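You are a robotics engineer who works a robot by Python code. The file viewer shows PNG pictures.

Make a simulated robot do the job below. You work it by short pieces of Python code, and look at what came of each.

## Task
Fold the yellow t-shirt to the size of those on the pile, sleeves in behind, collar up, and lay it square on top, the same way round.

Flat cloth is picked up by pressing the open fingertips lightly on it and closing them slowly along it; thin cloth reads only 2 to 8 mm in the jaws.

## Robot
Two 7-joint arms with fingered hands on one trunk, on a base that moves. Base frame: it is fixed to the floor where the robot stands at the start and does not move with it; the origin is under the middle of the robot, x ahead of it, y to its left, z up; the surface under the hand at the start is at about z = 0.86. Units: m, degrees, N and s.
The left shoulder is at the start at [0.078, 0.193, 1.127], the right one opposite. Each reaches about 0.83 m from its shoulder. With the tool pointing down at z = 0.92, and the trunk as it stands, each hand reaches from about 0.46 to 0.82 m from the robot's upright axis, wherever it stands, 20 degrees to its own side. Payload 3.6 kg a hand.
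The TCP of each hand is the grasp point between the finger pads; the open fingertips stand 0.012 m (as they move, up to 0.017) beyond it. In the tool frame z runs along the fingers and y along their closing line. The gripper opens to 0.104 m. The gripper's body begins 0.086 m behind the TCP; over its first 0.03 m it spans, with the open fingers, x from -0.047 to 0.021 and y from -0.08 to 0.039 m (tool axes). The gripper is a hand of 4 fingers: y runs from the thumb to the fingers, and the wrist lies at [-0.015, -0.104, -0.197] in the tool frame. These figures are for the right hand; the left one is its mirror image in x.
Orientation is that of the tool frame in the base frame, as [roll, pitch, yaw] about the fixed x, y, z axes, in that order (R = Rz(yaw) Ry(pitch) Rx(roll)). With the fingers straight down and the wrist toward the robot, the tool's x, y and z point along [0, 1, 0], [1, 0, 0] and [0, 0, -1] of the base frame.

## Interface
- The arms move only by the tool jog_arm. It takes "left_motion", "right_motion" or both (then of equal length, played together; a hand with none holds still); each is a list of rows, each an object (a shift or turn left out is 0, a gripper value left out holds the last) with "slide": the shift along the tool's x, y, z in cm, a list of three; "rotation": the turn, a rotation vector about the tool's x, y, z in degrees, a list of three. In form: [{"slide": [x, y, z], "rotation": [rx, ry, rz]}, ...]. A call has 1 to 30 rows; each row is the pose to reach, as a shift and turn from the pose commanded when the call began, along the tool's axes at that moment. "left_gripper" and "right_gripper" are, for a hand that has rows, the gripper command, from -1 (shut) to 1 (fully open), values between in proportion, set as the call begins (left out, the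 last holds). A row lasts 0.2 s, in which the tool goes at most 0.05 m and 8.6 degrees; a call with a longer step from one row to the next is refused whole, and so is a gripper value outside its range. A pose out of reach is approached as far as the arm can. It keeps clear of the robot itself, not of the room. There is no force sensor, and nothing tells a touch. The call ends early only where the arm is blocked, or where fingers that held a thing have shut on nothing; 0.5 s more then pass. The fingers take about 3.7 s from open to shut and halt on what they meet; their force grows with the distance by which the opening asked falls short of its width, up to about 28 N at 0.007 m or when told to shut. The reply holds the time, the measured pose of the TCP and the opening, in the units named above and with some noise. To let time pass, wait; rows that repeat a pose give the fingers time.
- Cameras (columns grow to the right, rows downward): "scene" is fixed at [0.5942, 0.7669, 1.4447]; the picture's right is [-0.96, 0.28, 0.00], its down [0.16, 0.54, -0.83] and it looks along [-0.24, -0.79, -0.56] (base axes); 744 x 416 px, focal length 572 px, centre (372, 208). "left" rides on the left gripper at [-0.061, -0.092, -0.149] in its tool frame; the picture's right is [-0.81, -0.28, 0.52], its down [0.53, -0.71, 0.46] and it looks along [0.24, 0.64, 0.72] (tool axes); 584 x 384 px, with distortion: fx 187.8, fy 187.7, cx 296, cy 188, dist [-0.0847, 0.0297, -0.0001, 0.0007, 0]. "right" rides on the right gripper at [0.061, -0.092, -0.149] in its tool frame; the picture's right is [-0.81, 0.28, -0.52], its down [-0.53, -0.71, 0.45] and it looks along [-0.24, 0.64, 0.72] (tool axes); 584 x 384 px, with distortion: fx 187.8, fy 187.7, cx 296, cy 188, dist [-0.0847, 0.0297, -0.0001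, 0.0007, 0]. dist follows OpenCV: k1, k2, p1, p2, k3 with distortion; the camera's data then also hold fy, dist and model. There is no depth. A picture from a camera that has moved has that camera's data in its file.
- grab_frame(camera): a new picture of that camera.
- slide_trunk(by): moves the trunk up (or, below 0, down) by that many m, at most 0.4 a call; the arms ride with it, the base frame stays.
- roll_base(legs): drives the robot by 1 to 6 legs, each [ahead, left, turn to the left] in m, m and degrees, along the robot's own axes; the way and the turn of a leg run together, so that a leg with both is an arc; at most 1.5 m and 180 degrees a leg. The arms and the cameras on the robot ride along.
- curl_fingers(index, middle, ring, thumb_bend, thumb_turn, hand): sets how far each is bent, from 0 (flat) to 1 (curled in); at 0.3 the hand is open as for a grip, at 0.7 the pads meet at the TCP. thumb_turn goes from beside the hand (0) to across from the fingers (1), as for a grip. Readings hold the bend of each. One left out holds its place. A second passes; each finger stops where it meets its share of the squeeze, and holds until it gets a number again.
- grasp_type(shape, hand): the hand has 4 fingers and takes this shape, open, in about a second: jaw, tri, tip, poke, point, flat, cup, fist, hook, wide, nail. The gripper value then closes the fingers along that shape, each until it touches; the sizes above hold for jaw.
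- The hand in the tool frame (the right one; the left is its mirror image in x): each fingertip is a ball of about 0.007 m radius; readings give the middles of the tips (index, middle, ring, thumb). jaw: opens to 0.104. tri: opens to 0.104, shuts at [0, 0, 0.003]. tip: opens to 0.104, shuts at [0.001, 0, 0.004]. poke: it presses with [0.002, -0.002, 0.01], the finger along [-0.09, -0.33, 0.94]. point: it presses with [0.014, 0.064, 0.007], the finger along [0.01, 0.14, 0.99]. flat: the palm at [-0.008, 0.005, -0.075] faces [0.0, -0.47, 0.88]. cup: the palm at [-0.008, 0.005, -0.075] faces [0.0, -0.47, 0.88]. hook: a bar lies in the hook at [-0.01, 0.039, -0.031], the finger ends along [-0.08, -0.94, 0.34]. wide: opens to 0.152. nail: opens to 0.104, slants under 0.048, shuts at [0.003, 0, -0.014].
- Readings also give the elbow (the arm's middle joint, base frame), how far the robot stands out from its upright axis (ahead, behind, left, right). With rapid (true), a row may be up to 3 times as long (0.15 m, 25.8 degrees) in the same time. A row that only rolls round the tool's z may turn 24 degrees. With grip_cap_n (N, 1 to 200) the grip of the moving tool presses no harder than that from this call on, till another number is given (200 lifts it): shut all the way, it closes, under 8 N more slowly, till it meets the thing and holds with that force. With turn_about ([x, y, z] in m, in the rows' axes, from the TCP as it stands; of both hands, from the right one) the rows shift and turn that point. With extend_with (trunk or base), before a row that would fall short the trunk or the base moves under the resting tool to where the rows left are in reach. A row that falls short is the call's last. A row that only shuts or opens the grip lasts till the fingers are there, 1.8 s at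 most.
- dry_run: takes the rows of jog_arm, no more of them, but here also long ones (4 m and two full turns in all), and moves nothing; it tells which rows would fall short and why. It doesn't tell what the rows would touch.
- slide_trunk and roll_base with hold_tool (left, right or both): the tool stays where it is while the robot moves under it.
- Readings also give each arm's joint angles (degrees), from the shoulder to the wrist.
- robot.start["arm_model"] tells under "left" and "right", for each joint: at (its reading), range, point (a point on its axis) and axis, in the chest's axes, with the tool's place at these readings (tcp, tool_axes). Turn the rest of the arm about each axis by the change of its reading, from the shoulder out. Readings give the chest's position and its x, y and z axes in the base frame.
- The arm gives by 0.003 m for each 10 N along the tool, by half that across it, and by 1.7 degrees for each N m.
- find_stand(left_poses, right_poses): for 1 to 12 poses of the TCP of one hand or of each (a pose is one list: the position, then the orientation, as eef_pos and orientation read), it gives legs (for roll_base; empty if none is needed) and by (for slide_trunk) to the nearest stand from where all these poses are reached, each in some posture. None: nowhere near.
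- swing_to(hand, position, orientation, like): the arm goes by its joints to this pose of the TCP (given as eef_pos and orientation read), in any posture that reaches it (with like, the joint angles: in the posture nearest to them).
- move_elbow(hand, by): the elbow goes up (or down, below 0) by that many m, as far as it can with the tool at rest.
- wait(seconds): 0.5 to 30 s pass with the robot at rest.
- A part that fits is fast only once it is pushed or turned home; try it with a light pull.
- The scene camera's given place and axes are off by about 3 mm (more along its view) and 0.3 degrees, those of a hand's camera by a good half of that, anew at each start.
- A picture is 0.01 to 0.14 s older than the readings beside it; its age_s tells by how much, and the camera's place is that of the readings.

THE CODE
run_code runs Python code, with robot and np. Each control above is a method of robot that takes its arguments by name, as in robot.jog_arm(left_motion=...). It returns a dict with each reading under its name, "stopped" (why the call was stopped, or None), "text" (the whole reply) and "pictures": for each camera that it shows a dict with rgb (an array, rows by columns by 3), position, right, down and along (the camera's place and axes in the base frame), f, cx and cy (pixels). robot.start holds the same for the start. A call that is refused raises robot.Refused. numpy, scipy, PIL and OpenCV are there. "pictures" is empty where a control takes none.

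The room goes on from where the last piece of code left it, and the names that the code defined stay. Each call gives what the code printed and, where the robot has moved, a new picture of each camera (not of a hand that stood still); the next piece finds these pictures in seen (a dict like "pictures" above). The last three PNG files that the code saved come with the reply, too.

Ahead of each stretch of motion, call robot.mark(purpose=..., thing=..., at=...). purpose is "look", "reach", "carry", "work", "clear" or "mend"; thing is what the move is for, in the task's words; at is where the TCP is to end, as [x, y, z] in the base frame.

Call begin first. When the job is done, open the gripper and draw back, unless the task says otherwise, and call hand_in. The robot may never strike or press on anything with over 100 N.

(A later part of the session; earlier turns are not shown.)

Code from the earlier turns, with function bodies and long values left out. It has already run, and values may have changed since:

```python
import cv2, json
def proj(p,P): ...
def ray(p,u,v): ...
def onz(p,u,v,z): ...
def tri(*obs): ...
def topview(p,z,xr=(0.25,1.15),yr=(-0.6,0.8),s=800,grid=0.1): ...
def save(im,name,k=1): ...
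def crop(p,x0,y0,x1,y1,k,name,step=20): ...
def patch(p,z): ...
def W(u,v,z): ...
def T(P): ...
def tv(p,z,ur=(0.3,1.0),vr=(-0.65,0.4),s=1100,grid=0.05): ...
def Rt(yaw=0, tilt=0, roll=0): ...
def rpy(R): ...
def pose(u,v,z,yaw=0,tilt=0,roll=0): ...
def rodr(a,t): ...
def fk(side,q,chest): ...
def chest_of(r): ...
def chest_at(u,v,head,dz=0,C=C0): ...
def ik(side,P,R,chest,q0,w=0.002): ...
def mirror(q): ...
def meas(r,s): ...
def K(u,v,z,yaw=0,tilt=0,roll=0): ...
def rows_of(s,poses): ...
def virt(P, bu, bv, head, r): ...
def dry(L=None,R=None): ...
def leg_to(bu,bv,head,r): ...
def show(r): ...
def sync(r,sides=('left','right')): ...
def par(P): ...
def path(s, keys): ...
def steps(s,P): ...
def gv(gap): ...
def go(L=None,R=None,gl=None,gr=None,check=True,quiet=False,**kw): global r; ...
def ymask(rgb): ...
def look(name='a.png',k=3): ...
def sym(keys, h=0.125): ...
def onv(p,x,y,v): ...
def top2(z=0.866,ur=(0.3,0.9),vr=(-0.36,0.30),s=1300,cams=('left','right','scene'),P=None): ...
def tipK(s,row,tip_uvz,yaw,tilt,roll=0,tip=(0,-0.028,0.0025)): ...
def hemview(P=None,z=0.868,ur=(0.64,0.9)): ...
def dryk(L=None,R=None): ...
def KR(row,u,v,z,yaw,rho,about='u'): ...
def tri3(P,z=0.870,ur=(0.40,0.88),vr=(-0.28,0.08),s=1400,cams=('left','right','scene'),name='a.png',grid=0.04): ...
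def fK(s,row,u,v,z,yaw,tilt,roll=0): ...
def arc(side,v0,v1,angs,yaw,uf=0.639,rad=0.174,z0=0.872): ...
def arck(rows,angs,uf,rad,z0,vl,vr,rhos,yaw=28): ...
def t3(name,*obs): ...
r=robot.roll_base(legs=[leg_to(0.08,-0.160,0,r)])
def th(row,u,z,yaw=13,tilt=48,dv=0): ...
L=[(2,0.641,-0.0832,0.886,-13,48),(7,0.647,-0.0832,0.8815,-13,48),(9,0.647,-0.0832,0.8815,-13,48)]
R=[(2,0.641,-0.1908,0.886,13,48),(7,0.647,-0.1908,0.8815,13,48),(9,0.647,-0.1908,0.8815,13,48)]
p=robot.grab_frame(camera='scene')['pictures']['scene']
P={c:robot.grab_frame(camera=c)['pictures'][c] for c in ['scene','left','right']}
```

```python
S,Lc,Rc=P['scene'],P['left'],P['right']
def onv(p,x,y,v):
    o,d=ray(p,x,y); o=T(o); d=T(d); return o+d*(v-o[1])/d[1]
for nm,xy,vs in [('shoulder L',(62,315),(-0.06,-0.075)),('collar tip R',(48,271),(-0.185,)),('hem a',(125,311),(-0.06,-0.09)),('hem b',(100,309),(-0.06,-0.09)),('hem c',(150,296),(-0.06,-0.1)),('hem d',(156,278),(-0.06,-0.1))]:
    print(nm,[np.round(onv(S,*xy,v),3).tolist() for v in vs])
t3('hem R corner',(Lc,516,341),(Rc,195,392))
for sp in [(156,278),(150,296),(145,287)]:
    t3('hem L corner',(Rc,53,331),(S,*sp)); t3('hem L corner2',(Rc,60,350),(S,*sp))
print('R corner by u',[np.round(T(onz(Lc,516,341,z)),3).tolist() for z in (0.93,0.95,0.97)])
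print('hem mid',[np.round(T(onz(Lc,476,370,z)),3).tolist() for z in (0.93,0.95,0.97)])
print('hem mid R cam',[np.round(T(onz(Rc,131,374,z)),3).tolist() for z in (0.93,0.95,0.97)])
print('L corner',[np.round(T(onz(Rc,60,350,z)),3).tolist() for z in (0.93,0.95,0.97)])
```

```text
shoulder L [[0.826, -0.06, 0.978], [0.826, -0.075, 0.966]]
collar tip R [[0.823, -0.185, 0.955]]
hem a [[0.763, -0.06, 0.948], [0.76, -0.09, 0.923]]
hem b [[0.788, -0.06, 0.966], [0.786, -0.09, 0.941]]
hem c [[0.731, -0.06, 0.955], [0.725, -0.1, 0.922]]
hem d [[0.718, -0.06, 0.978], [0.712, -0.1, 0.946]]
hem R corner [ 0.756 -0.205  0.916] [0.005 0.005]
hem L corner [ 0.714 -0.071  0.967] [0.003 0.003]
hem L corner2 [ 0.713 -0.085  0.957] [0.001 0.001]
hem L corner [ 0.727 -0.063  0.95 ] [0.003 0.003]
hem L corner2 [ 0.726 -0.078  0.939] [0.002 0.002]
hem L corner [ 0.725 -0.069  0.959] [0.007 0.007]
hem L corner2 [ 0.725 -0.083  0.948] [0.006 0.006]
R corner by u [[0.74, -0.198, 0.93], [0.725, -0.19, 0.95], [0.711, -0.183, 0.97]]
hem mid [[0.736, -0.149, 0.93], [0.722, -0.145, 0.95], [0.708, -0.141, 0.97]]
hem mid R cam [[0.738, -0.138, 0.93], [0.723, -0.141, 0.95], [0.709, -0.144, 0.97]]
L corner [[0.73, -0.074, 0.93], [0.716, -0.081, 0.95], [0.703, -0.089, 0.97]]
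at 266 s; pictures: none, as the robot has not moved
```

```python
for nm,xy,z in [('bucket',(308,165),0),('can',(403,187),0),('softener',(372,158),0),('stool step corner',(299,139),0.22),('stool step corner',(299,139),0.3),('table corner',(252,130),0.861)]:
    print(nm,T(onz(S,*xy,z)))
print(r['stands out'])
for tilt in (60,68,75):
    print(tilt,dryk([(0.76,-0.0826,1.16,-13,tilt),(0.70,-0.0826,1.08,-13,tilt),(0.55,-0.0826,0.94,-13,56)],[(0.76,-0.1914,1.16,13,tilt),(0.70,-0.1914,1.08,13,tilt),(0.55,-0.1914,0.94,13,56)]))
```

```text
bucket [-0.392 -1.683  0.   ]
can [-0.649 -1.239  0.   ]
softener [-0.695 -1.551  0.   ]
stool step corner [-0.297 -1.577  0.22 ]
stool step corner [-0.225 -1.44   0.3  ]
table corner [ 0.349 -0.578  0.861]
[0.68, 0.26, 0.43, 0.41]
60 every row is in reach

68 every row is in reach

75 every row is in reach
at 266 s; pictures: scene
```

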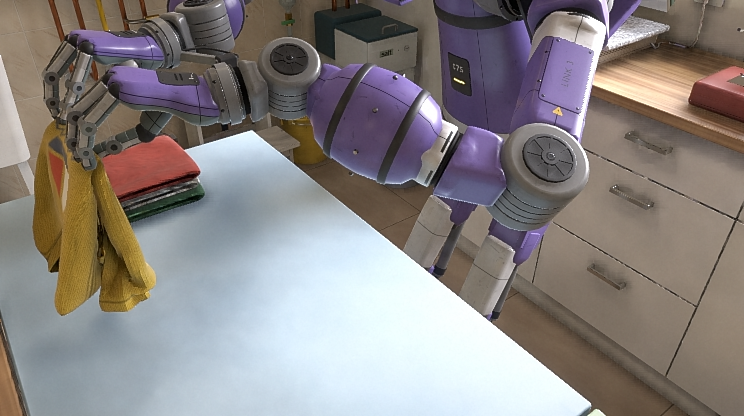

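```python
go([(7,0.752,-0.1076,1.168,-13,68)],[(7,0.752,-0.2164,1.168,13,68)],quiet=True)
S=robot.grab_frame(camera='scene')['pictures']['scene']; crop(S,0,60,240,330,4,'a.png',20)
r=robot.roll_base(legs=[leg_to(0.086,-0.452,-0.2,r)]); sync(r); show(r)
P={c:robot.grab_frame(camera=c)['pictures'][c] for c in ['scene','left','right']}
crop(P['scene'],10,0,250,250,5,'b.png',20)
```

```text
t 271.8 stopped None
left uvz [0.7523, -0.4018, 1.1681] yaw/tilt/roll [-13.8  68.    0.8] err mm [0. 0. 0.] gap 0.003 q [62.9, 26.0, -45.3, 99.8, -35.2, -34.7, 73.4] elbow [ 0.343 -0.144  1.057]
    tips [[0.7592, -0.4114, 1.1761], [0.7611, -0.3938, 1.1756], [0.76, -0.3747, 1.1704], [0.7518, -0.4052, 1.1637]]
right uvz [0.7523, -0.5103, 1.1685] yaw/tilt/roll [12.8 67.9  0.5] err mm [0. 0. 0.] gap 0.0 q [86.3, 37.5, -78.7, 100.2, -37.9, -49.5, 103.0] elbow [ 0.376 -0.813  1.154]
    tips [[0.7577, -0.5015, 1.1727], [0.7599, -0.5193, 1.1704], [0.758, -0.5358, 1.1691], [0.7527, -0.5096, 1.1614]]
base [ 0.083 -0.455  0.   ] 0.2 chest [ 0.11  -0.455  1.259] [-0.478, 0.058]
at 273 s; pictures: scene, right, left, a.png, b.png
```

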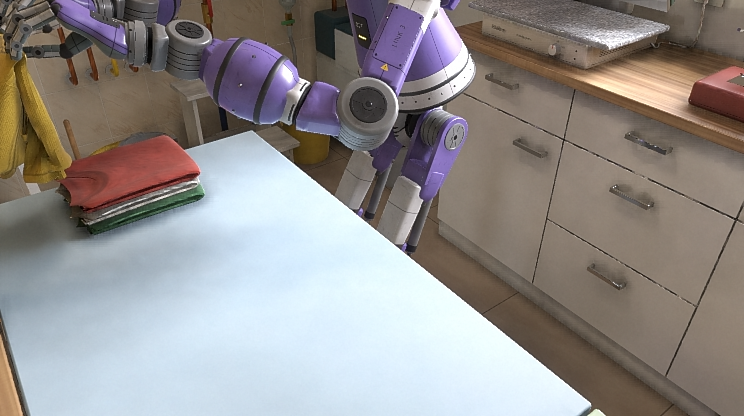

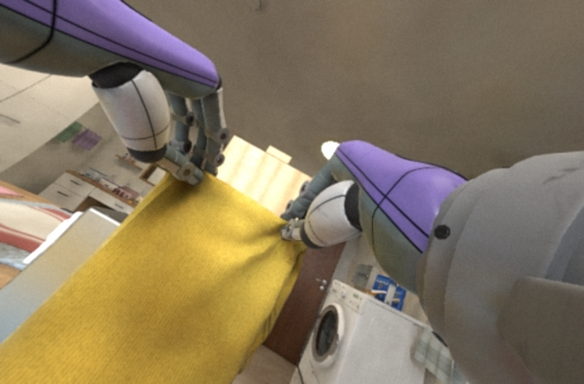

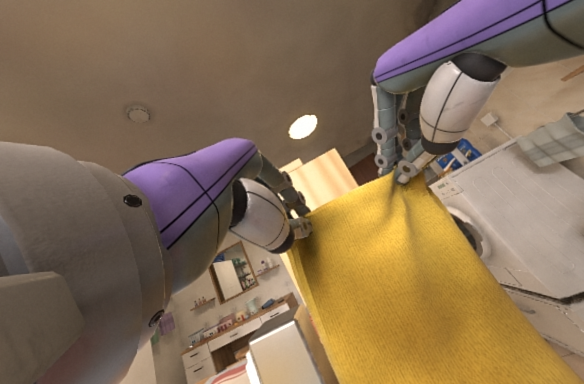

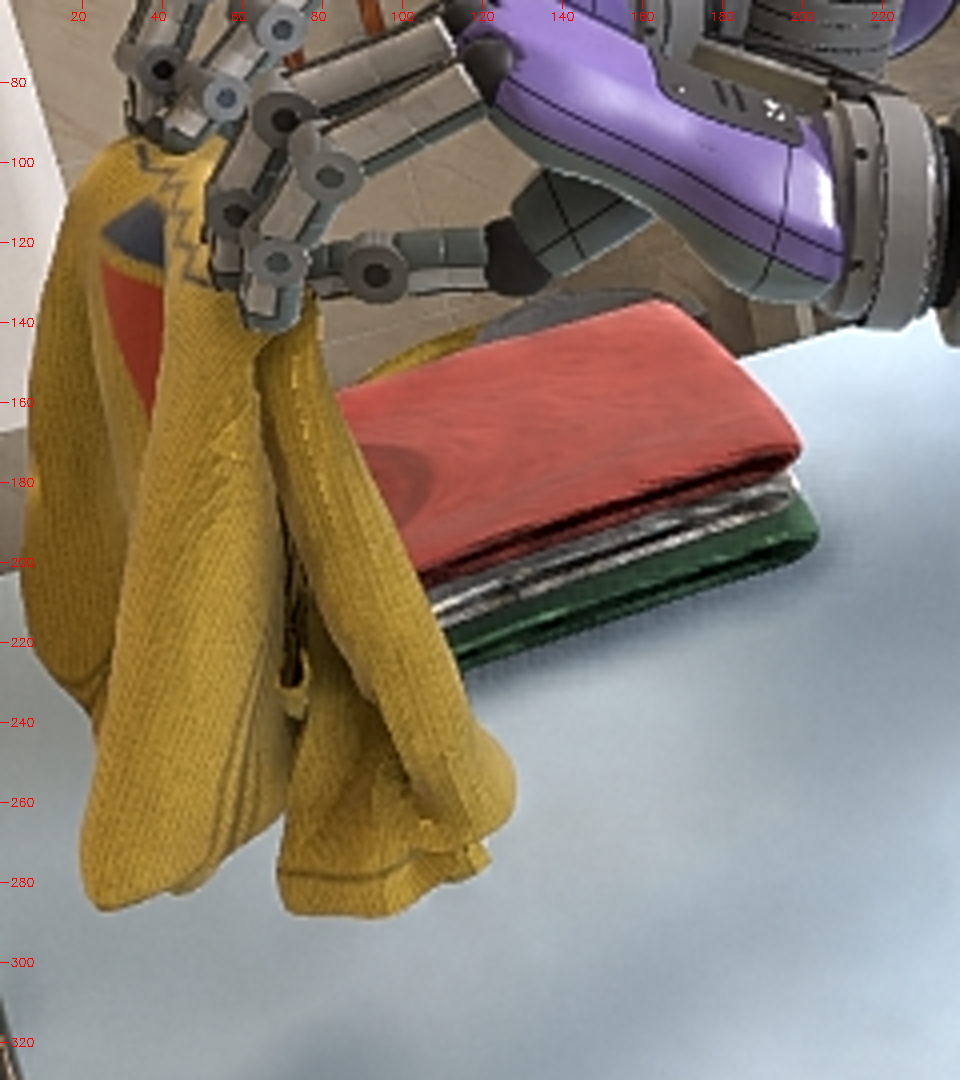

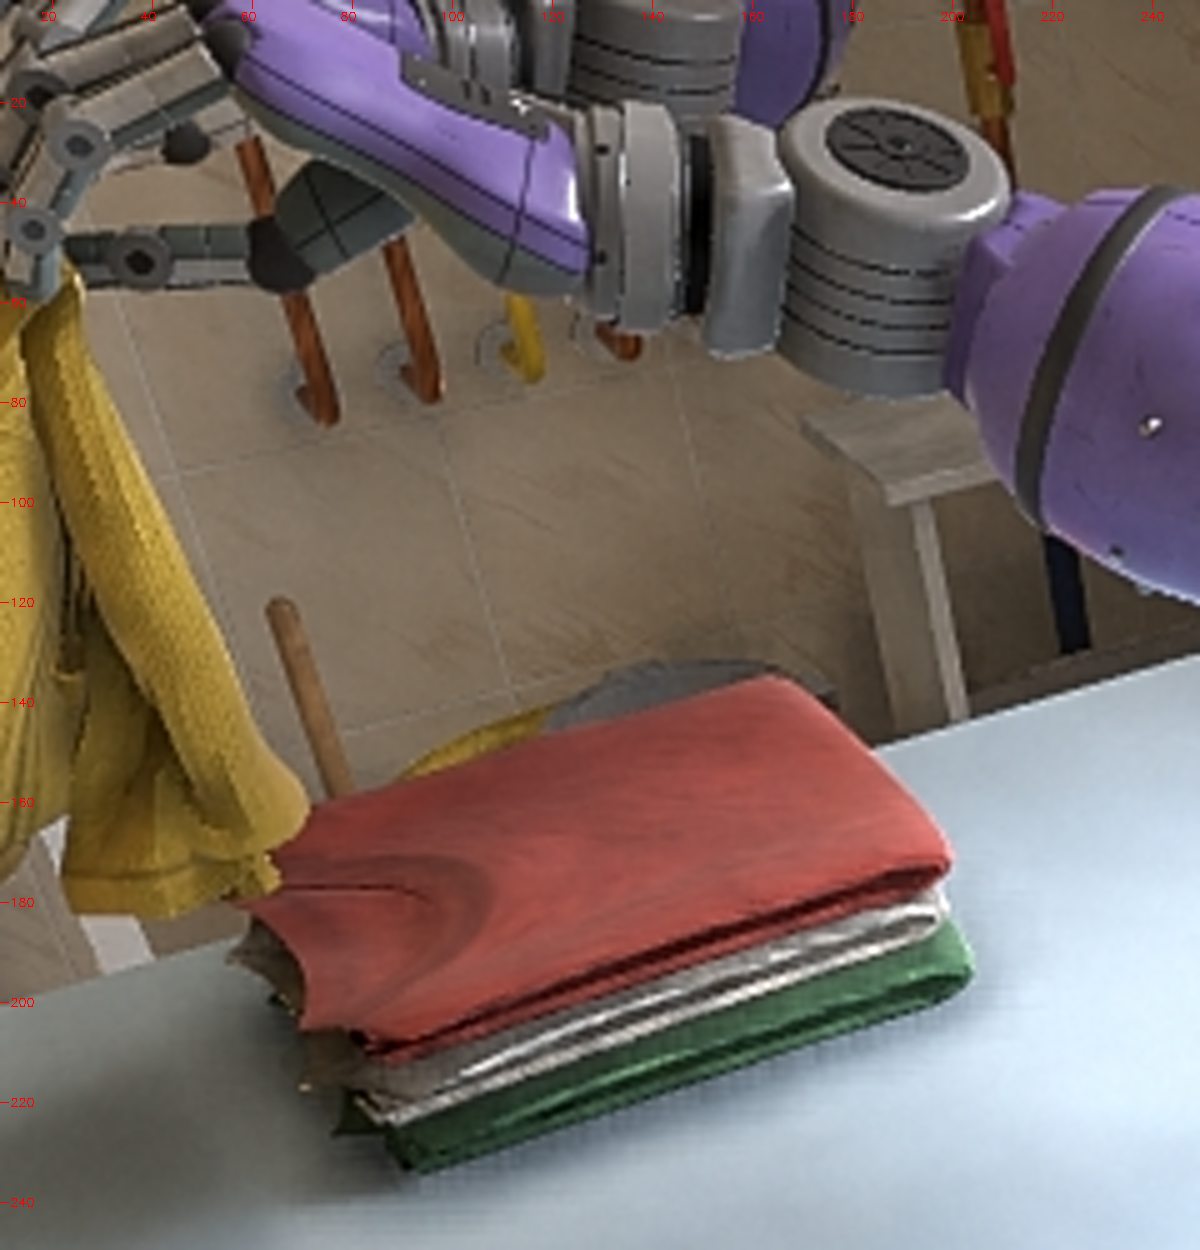

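```python
S=P['scene']; S0=S
for nm,xy,vs in [('hem a',(42,183),(-0.385,-0.405)),('hem b',(23,182),(-0.385,-0.405)),('hem c',(65,176),(-0.385,-0.41)),('hem d',(71,160),(-0.39,-0.41))]:
    print(nm,[np.round(onv(S,*xy,v),3).tolist() for v in vs])
from numpy import round as rd
def sp(u,v,z): return rd(proj(S,W(u,v,z)),1)
print('tcp px',sp(0.7523,-0.4018,1.168))
for nm,xy in [('red near-left',(199.5,171)),('red near-right',(165,134.5)),('red tip L',(70,205)),('red tip R',(55,179.5)),('red shoulder L',(83,209))]:
    print(nm,[rd(T(onz(S,*xy,z)),3).tolist() for z in (0.905,0.915,0.92)])
save(tv(S,0.915,ur=(0.50,0.82),vr=(-0.60,-0.30),s=2400,grid=0.02),'a.png')
```

```text
hem a [[0.786, -0.385, 0.977], [0.786, -0.405, 0.967]]
hem b [[0.81, -0.385, 0.987], [0.81, -0.405, 0.977]]
hem c [[0.753, -0.385, 0.978], [0.751, -0.41, 0.965]]
hem d [[0.737, -0.39, 0.999], [0.735, -0.41, 0.989]]
tcp px [21.7 55. ]
red near-left [[0.538, -0.399, 0.905], [0.543, -0.382, 0.915], [0.546, -0.373, 0.92]]
red near-right [[0.539, -0.581, 0.905], [0.544, -0.561, 0.915], [0.546, -0.551, 0.92]]
red tip L [[0.758, -0.42, 0.905], [0.759, -0.403, 0.915], [0.76, -0.394, 0.92]]
red tip R [[0.76, -0.524, 0.905], [0.761, -0.504, 0.915], [0.762, -0.495, 0.92]]
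red shoulder L [[0.743, -0.395, 0.905], [0.745, -0.378, 0.915], [0.745, -0.369, 0.92]]
at 273 s; pictures: a.png
```

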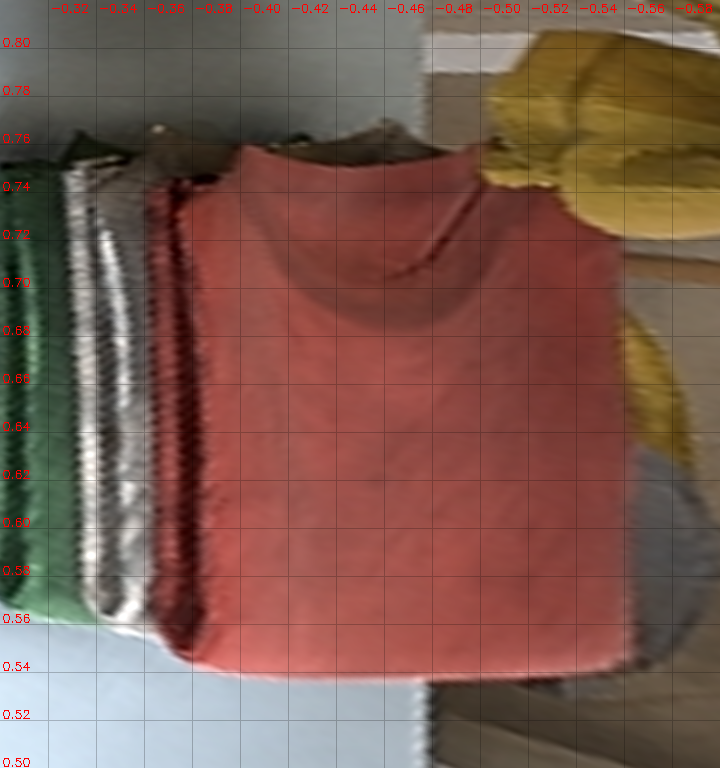

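```python
def pr(row,u,vc,z,tilt,h=0.0543,rot=1.0,yaw=13):
    d=h*np.radians(rot)
    return (row,u-d,vc+h,z,-yaw+rot,tilt),(row,u+d,vc-h,z,yaw+rot,tilt)
ks=[pr(3,0.724,-0.452,1.128,68),pr(6,0.684,-0.452,1.098,67),pr(10,0.640,-0.453,1.056,65)]
go([k[0] for k in ks],[k[1] for k in ks])
P={c:robot.grab_frame(camera=c)['pictures'][c] for c in ['scene','left','right']}
crop(P['scene'],10,50,230,250,6,'a.png',20)
```

```text
t 275.2 stopped None
left uvz [0.6385, -0.3978, 1.0563] yaw/tilt/roll [-12.   65.2  -0. ] err mm [-0.5  0.9  0.3] gap 0.003 q [37.4, 29.8, -44.2, 115.7, -55.4, -38.8, 80.8] elbow [ 0.235 -0.124  0.992]
    tips [[0.646, -0.4073, 1.0639], [0.6476, -0.3897, 1.0634], [0.6458, -0.3706, 1.0584], [0.6379, -0.4012, 1.0519]]
right uvz [0.6404, -0.5063, 1.0557] yaw/tilt/roll [14.  65.3 -0. ] err mm [-0.5  1.  -0.3] gap 0.0 q [69.8, 43.2, -84.6, 115.1, -53.5, -61.9, 105.5] elbow [ 0.323 -0.839  1.097]
    tips [[0.6458, -0.4974, 1.0596], [0.6482, -0.5152, 1.0574], [0.6465, -0.5317, 1.0564], [0.6405, -0.5057, 1.0485]]
base [ 0.083 -0.455  0.   ] 0.2 chest [ 0.11  -0.454  1.259] [-0.478, 0.058]
at 275 s; pictures: scene, right, left, a.png
```

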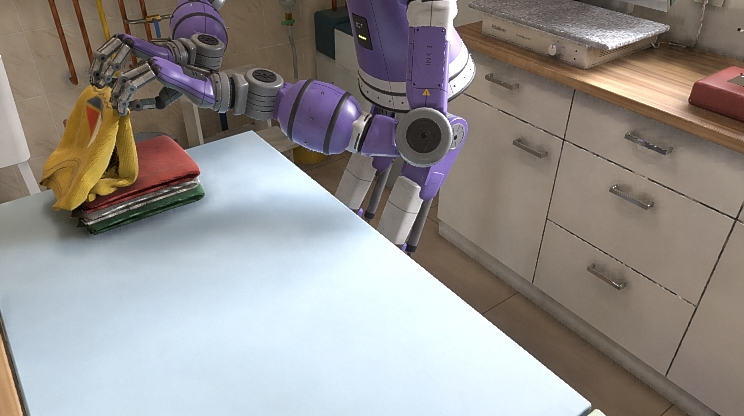

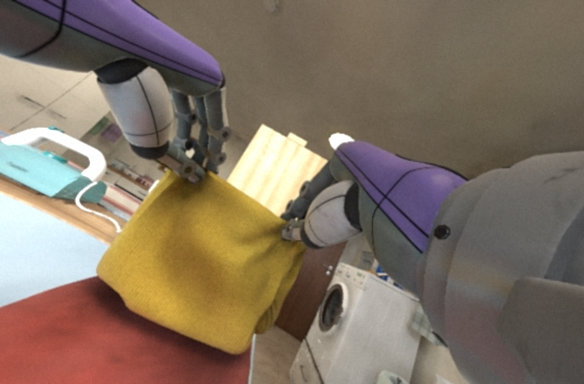

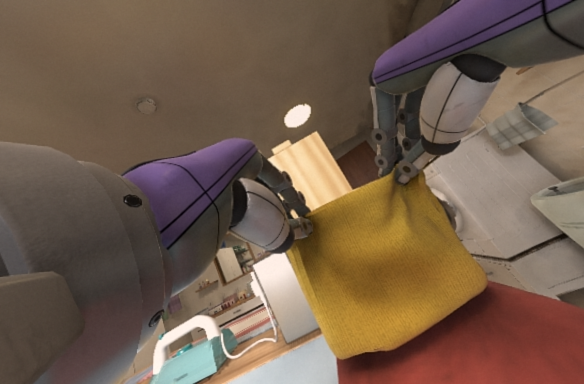

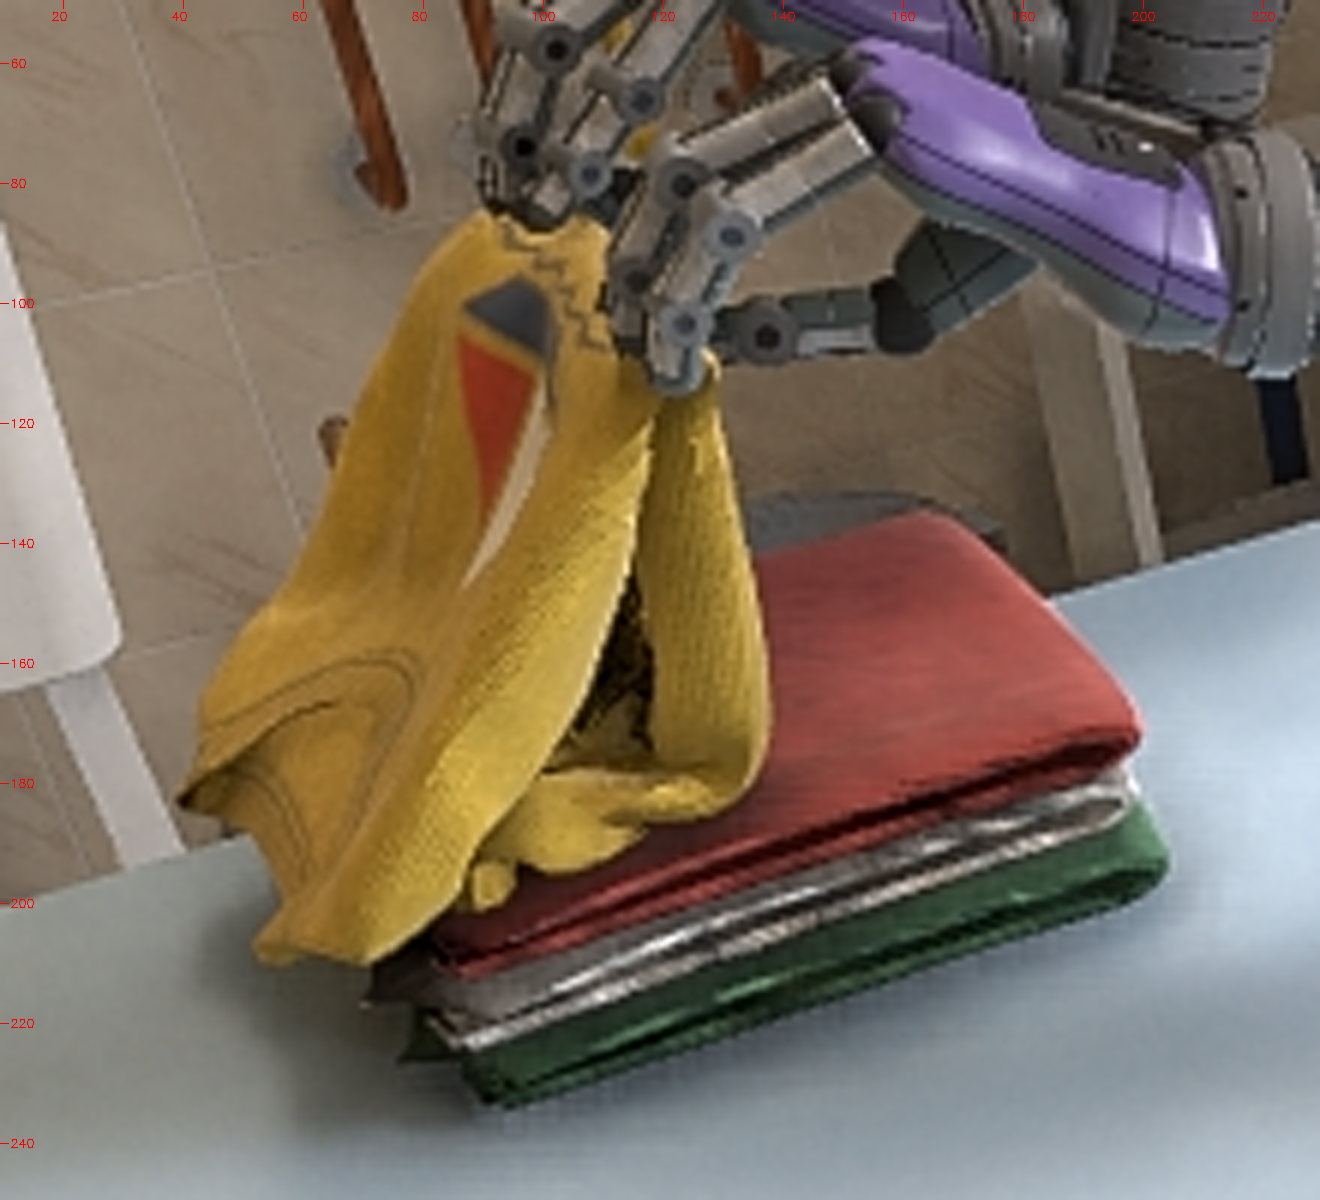

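```python
ks=[pr(4,0.598,-0.454,1.012,62),pr(8,0.566,-0.455,0.972,58)]
go([k[0] for k in ks],[k[1] for k in ks])
P={c:robot.grab_frame(camera=c)['pictures'][c] for c in ['scene','left','right']}
crop(P['scene'],20,80,240,250,6,'a.png',20)
save(np.hstack([cv2.resize(np.ascontiguousarray(P['left']['rgb'][120:384,240:560]),None,fx=2.6,fy=2.6,interpolation=cv2.INTER_CUBIC),cv2.resize(np.ascontiguousarray(P['right']['rgb'][120:384,30:350]),None,fx=2.6,fy=2.6,interpolation=cv2.INTER_CUBIC)]),'b.png')
```

```text
t 277.7 stopped None
left uvz [0.5651, -0.3999, 0.9723] yaw/tilt/roll [-11.8  58.   -0.2] err mm [0.1 0.8 0.3] gap 0.003 q [23.6, 32.1, -46.8, 119.4, -64.6, -41.3, 85.0] elbow [ 0.169 -0.114  0.979]
    tips [[0.5734, -0.4096, 0.9787], [0.5749, -0.3919, 0.9784], [0.5726, -0.3727, 0.9742], [0.5639, -0.4032, 0.9679]]
right uvz [0.5668, -0.5084, 0.9716] yaw/tilt/roll [14.1 58.  -0.4] err mm [-0.1  0.9 -0.4] gap 0.0 q [60.0, 44.9, -90.4, 119.2, -58.9, -67.9, 105.0] elbow [ 0.287 -0.845  1.069]
    tips [[0.5727, -0.4994, 0.9745], [0.5747, -0.5172, 0.9726], [0.5729, -0.5337, 0.9724], [0.566, -0.508, 0.9645]]
base [ 0.083 -0.455  0.   ] 0.2 chest [ 0.11  -0.454  1.259] [-0.478, 0.058]
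at 278 s; pictures: scene, right, left, a.png, b.png
```

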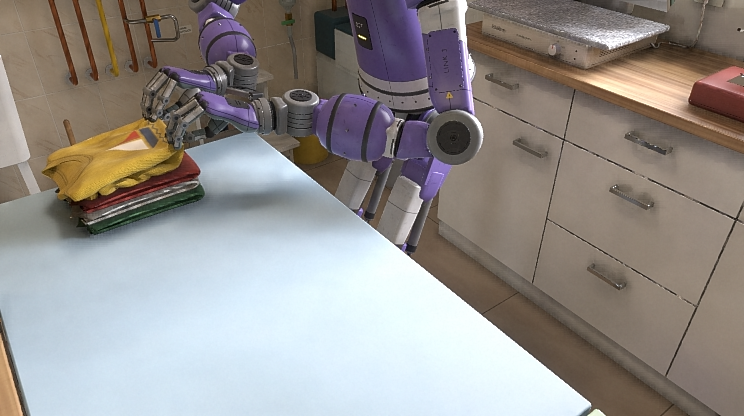

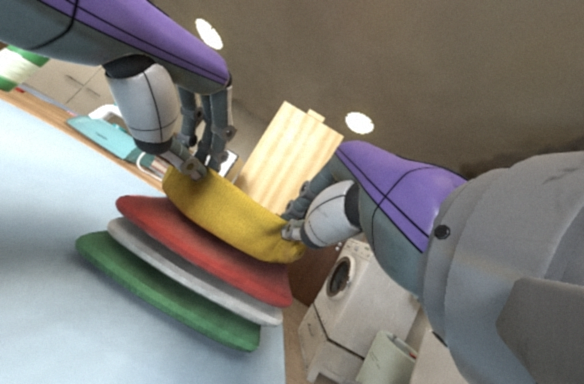

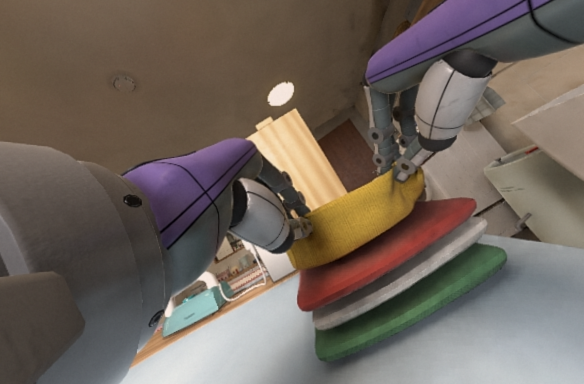

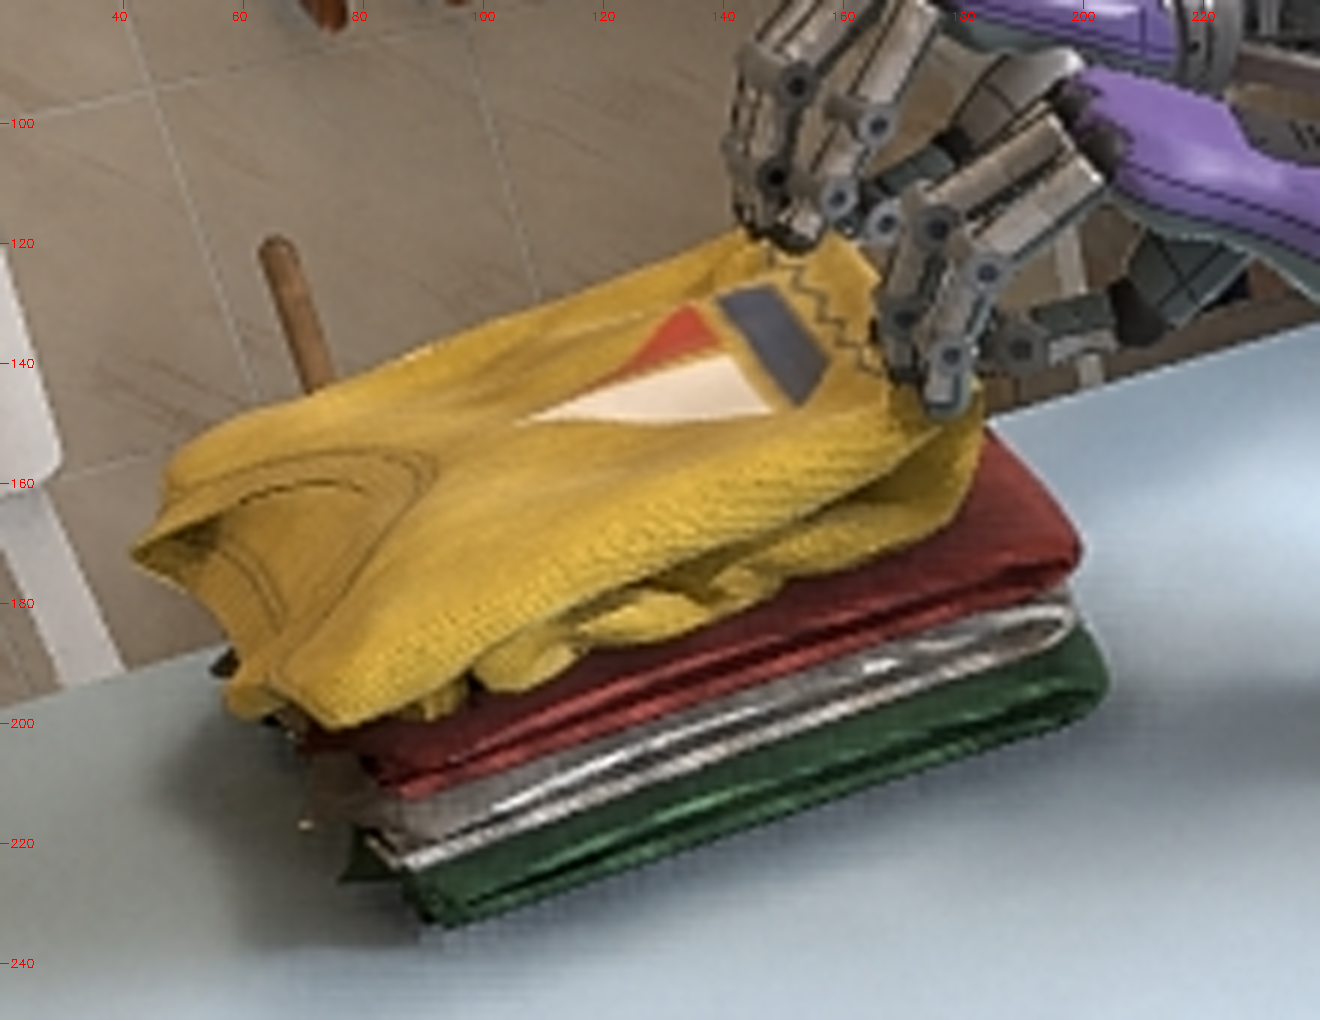

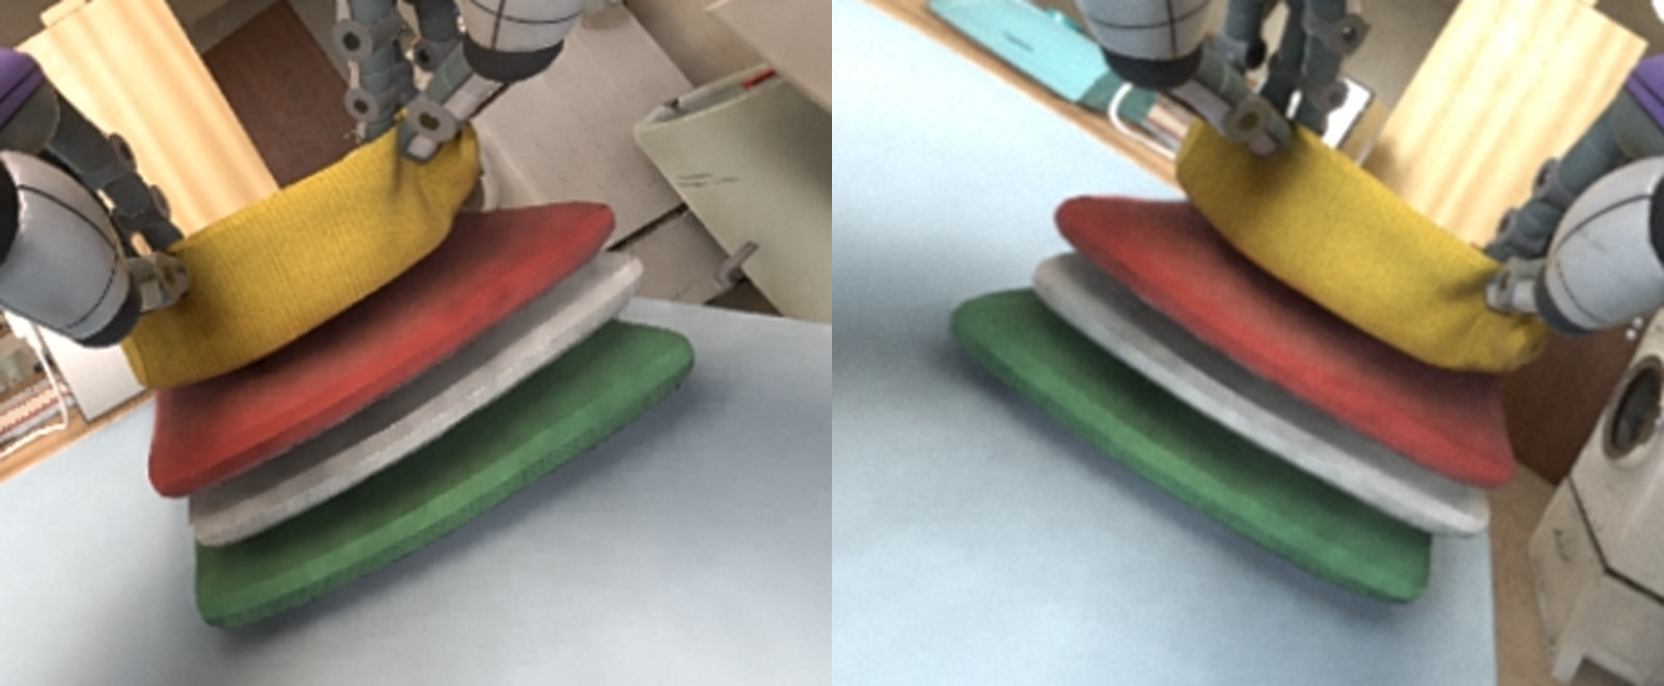

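```python
S,Lc,Rc=P['scene'],P['left'],P['right']
t3('red near L',(Lc,300,305),(Rc,116,203),(S,199.5,171))
t3('red near R',(Lc,476,203),(Rc,290,303))
t3('green near L',(Lc,318,357),(Rc,75,245),(S,204,193))
t3('green near R',(Lc,507,254),(Rc,258,348))
print('y tip L',[rd(onv(S,57,197,v),3).tolist() for v in (-0.40,-0.41)])
print('y tip R',[rd(onv(S,41,171.5,v),3).tolist() for v in (-0.50,-0.51)])
print('sail top',[rd(onv(S,106,150,v),3).tolist() for v in (-0.455,-0.465)])
print('hem',[rd(T(onz(S,90,199.5,z)),3).tolist() for z in (0.915,0.925)])
print('wrinkle',[rd(T(onz(S,105,195,z)),3).tolist() for z in (0.915,0.925)],[rd(T(onz(S,128,187,z)),3).tolist() for z in (0.915,0.925)],[rd(T(onz(S,175,168,z)),3).tolist() for z in (0.915,0.925)])
crop(S,60,140,210,220,10,'a.png',10)
```

```text
red near L [ 0.543 -0.372  0.915] [0.003 0.004 0.005]
red near R [ 0.546 -0.537  0.913] [0.001 0.001]
green near L [ 0.544 -0.365  0.873] [0.004 0.004 0.006]
green near R [ 0.548 -0.533  0.868] [0.001 0.001]
y tip L [[0.773, -0.4, 0.938], [0.773, -0.41, 0.932]]
y tip R [[0.778, -0.5, 0.939], [0.777, -0.51, 0.934]]
sail top [[0.674, -0.455, 0.968], [0.673, -0.465, 0.963]]
hem [[0.728, -0.401, 0.915], [0.73, -0.383, 0.925]]
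wrinkle [[0.704, -0.4, 0.915], [0.706, -0.383, 0.925]] [[0.665, -0.403, 0.915], [0.667, -0.385, 0.925]] [[0.575, -0.418, 0.915], [0.58, -0.401, 0.925]]
at 278 s; pictures: a.png
```

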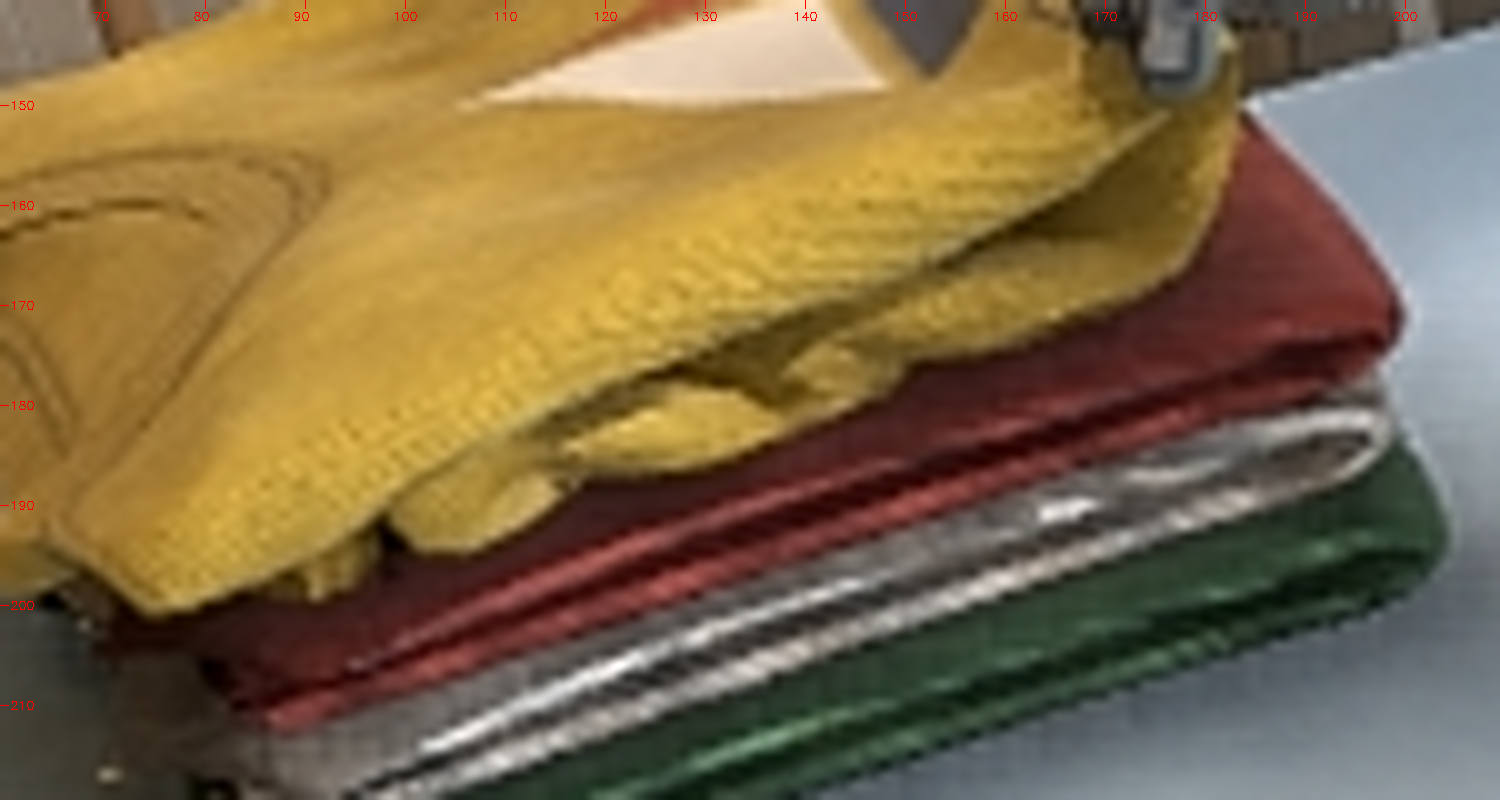

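```python
ks=[pr(3,0.553,-0.4555,0.955,56),pr(6,0.547,-0.4555,0.939,54)]
go([k[0] for k in ks],[k[1] for k in ks])
P={c:robot.grab_frame(camera=c)['pictures'][c] for c in ['scene','left','right']}
crop(P['scene'],20,80,240,250,6,'a.png',20)
save(np.hstack([cv2.resize(np.ascontiguousarray(P['left']['rgb'][120:384,240:560]),None,fx=2.6,fy=2.6,interpolation=cv2.INTER_CUBIC),cv2.resize(np.ascontiguousarray(P['right']['rgb'][120:384,30:350]),None,fx=2.6,fy=2.6,interpolation=cv2.INTER_CUBIC)]),'b.png')
```

```text
t 279.4 stopped None
left uvz [0.5457, -0.4008, 0.9396] yaw/tilt/roll [-11.7  54.2  -0.3] err mm [-0.4  0.4  0.6] gap 0.003 q [20.1, 32.1, -47.5, 118.4, -65.5, -41.4, 85.6] elbow [ 0.152 -0.114  0.977]
    tips [[0.5544, -0.4106, 0.9453], [0.5559, -0.393, 0.9451], [0.5533, -0.3737, 0.9413], [0.5442, -0.4041, 0.9353]]
right uvz [0.5481, -0.5086, 0.9405] yaw/tilt/roll [13.8 54.2 -0. ] err mm [0.1 1.2 1.5] gap 0.0 q [57.8, 44.5, -92.6, 118.5, -58.7, -68.9, 105.4] elbow [ 0.28  -0.845  1.063]
    tips [[0.5541, -0.4996, 0.9429], [0.5569, -0.516, 0.9428], [0.5542, -0.534, 0.9412], [0.5468, -0.5083, 0.9334]]
base [ 0.083 -0.455  0.   ] 0.2 chest [ 0.109 -0.454  1.26 ] [-0.478, 0.058]
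at 280 s; pictures: scene, right, left, a.png, b.png
```

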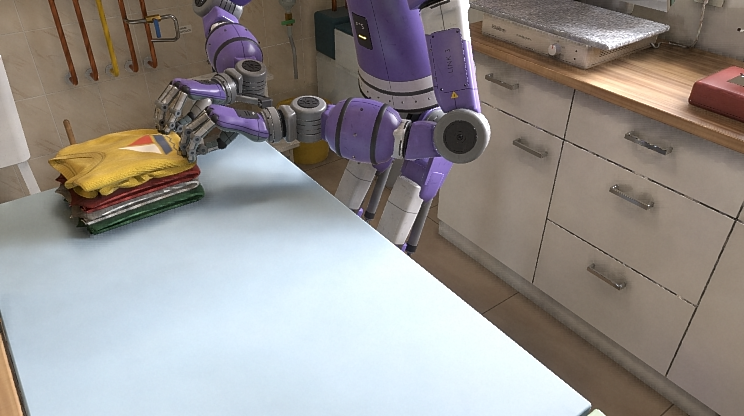

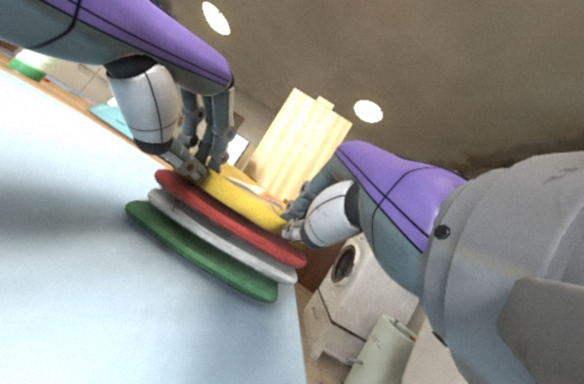

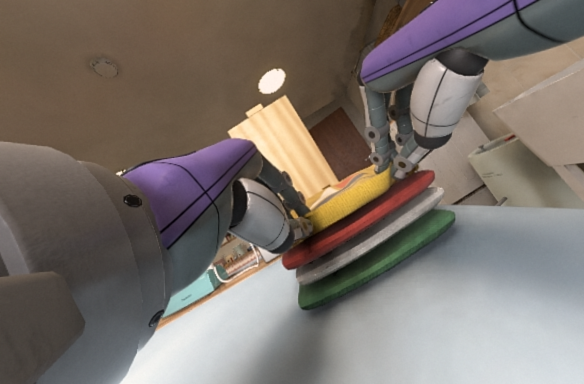

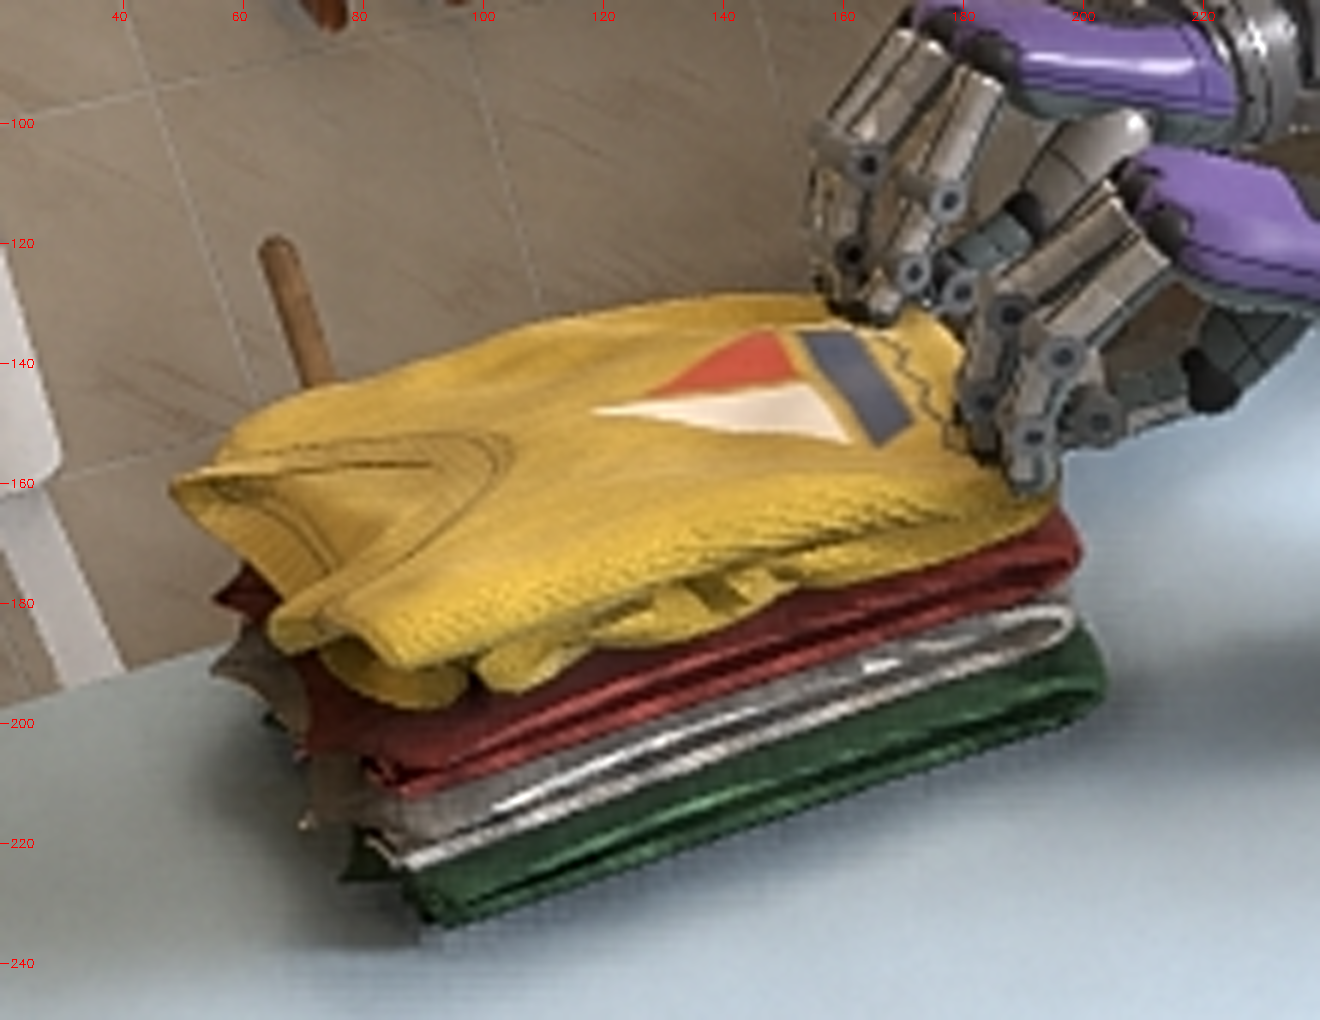

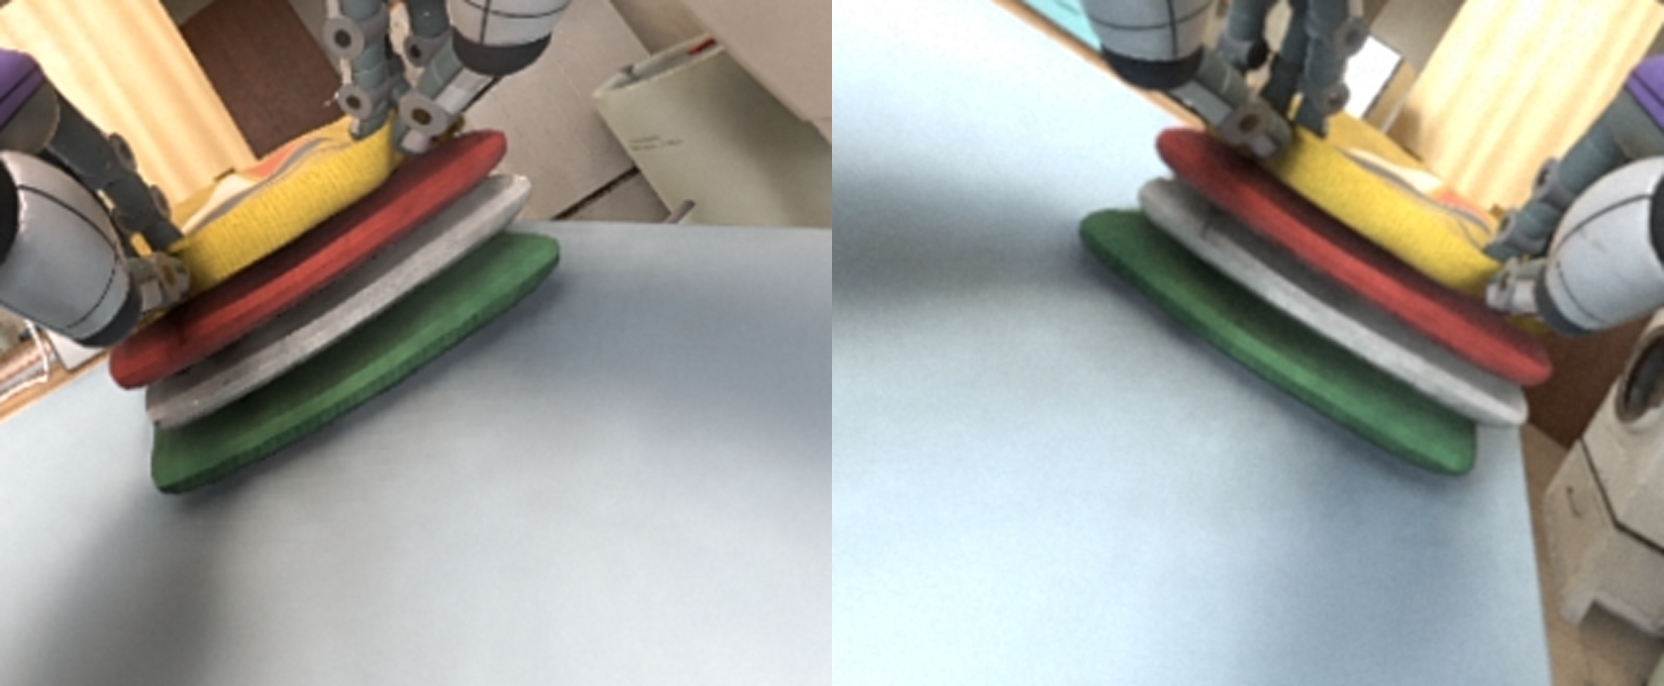

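```python
robot.mark(purpose="clear",thing="folded yellow t-shirt (let go on the pile)",at=[float(x) for x in W(0.50,-0.51,0.965)])
ks=[pr(5,0.546,-0.4555,0.951,53),pr(7,0.545,-0.4555,0.952,53)]
go([k[0] for k in ks],[k[1] for k in ks],0.028,0.028,quiet=True)
if r['stopped']: sync(r)
look('b.png',4)
ks=[pr(5,0.512,-0.4555,0.955,50)]
go([k[0] for k in ks],[k[1] for k in ks])
P={c:robot.grab_frame(camera=c)['pictures'][c] for c in ['scene','left','right']}
crop(P['scene'],20,80,240,250,6,'a.png',20)
save(np.hstack([cv2.resize(np.ascontiguousarray(P['left']['rgb'][120:384,240:560]),None,fx=2.6,fy=2.6,interpolation=cv2.INTER_CUBIC),cv2.resize(np.ascontiguousarray(P['right']['rgb'][120:384,30:350]),None,fx=2.6,fy=2.6,interpolation=cv2.INTER_CUBIC)]),'c.png')
```

```text
t 282.7 stopped None
left uvz [0.5106, -0.4009, 0.9548] yaw/tilt/roll [-11.7  50.   -0.5] err mm [-0.5  0.3 -0.2] gap 0.0291 q [17.9, 35.3, -49.3, 128.5, -56.4, -47.7, 75.5] elbow [ 0.141 -0.1    0.984]
    tips [[0.5256, -0.4097, 0.9686], [0.5286, -0.3938, 0.9682], [0.5297, -0.3758, 0.9707], [0.4981, -0.398, 0.9359]]
right uvz [0.5131, -0.5088, 0.9548] yaw/tilt/roll [13.8 50.   0.2] err mm [ 0.2  1.  -0.2] gap 0.0291 q [56.2, 47.3, -92.1, 128.4, -53.7, -72.0, 97.5] elbow [ 0.269 -0.856  1.065]
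    tips [[0.5278, -0.4985, 0.9693], [0.5319, -0.5152, 0.9688], [0.534, -0.5319, 0.9701], [0.5017, -0.5111, 0.9355]]
base [ 0.083 -0.455  0.   ] 0.2 chest [ 0.11  -0.454  1.259] [-0.478, 0.058]
at 283 s; pictures: scene, right, left, b.png, a.png, c.png
```

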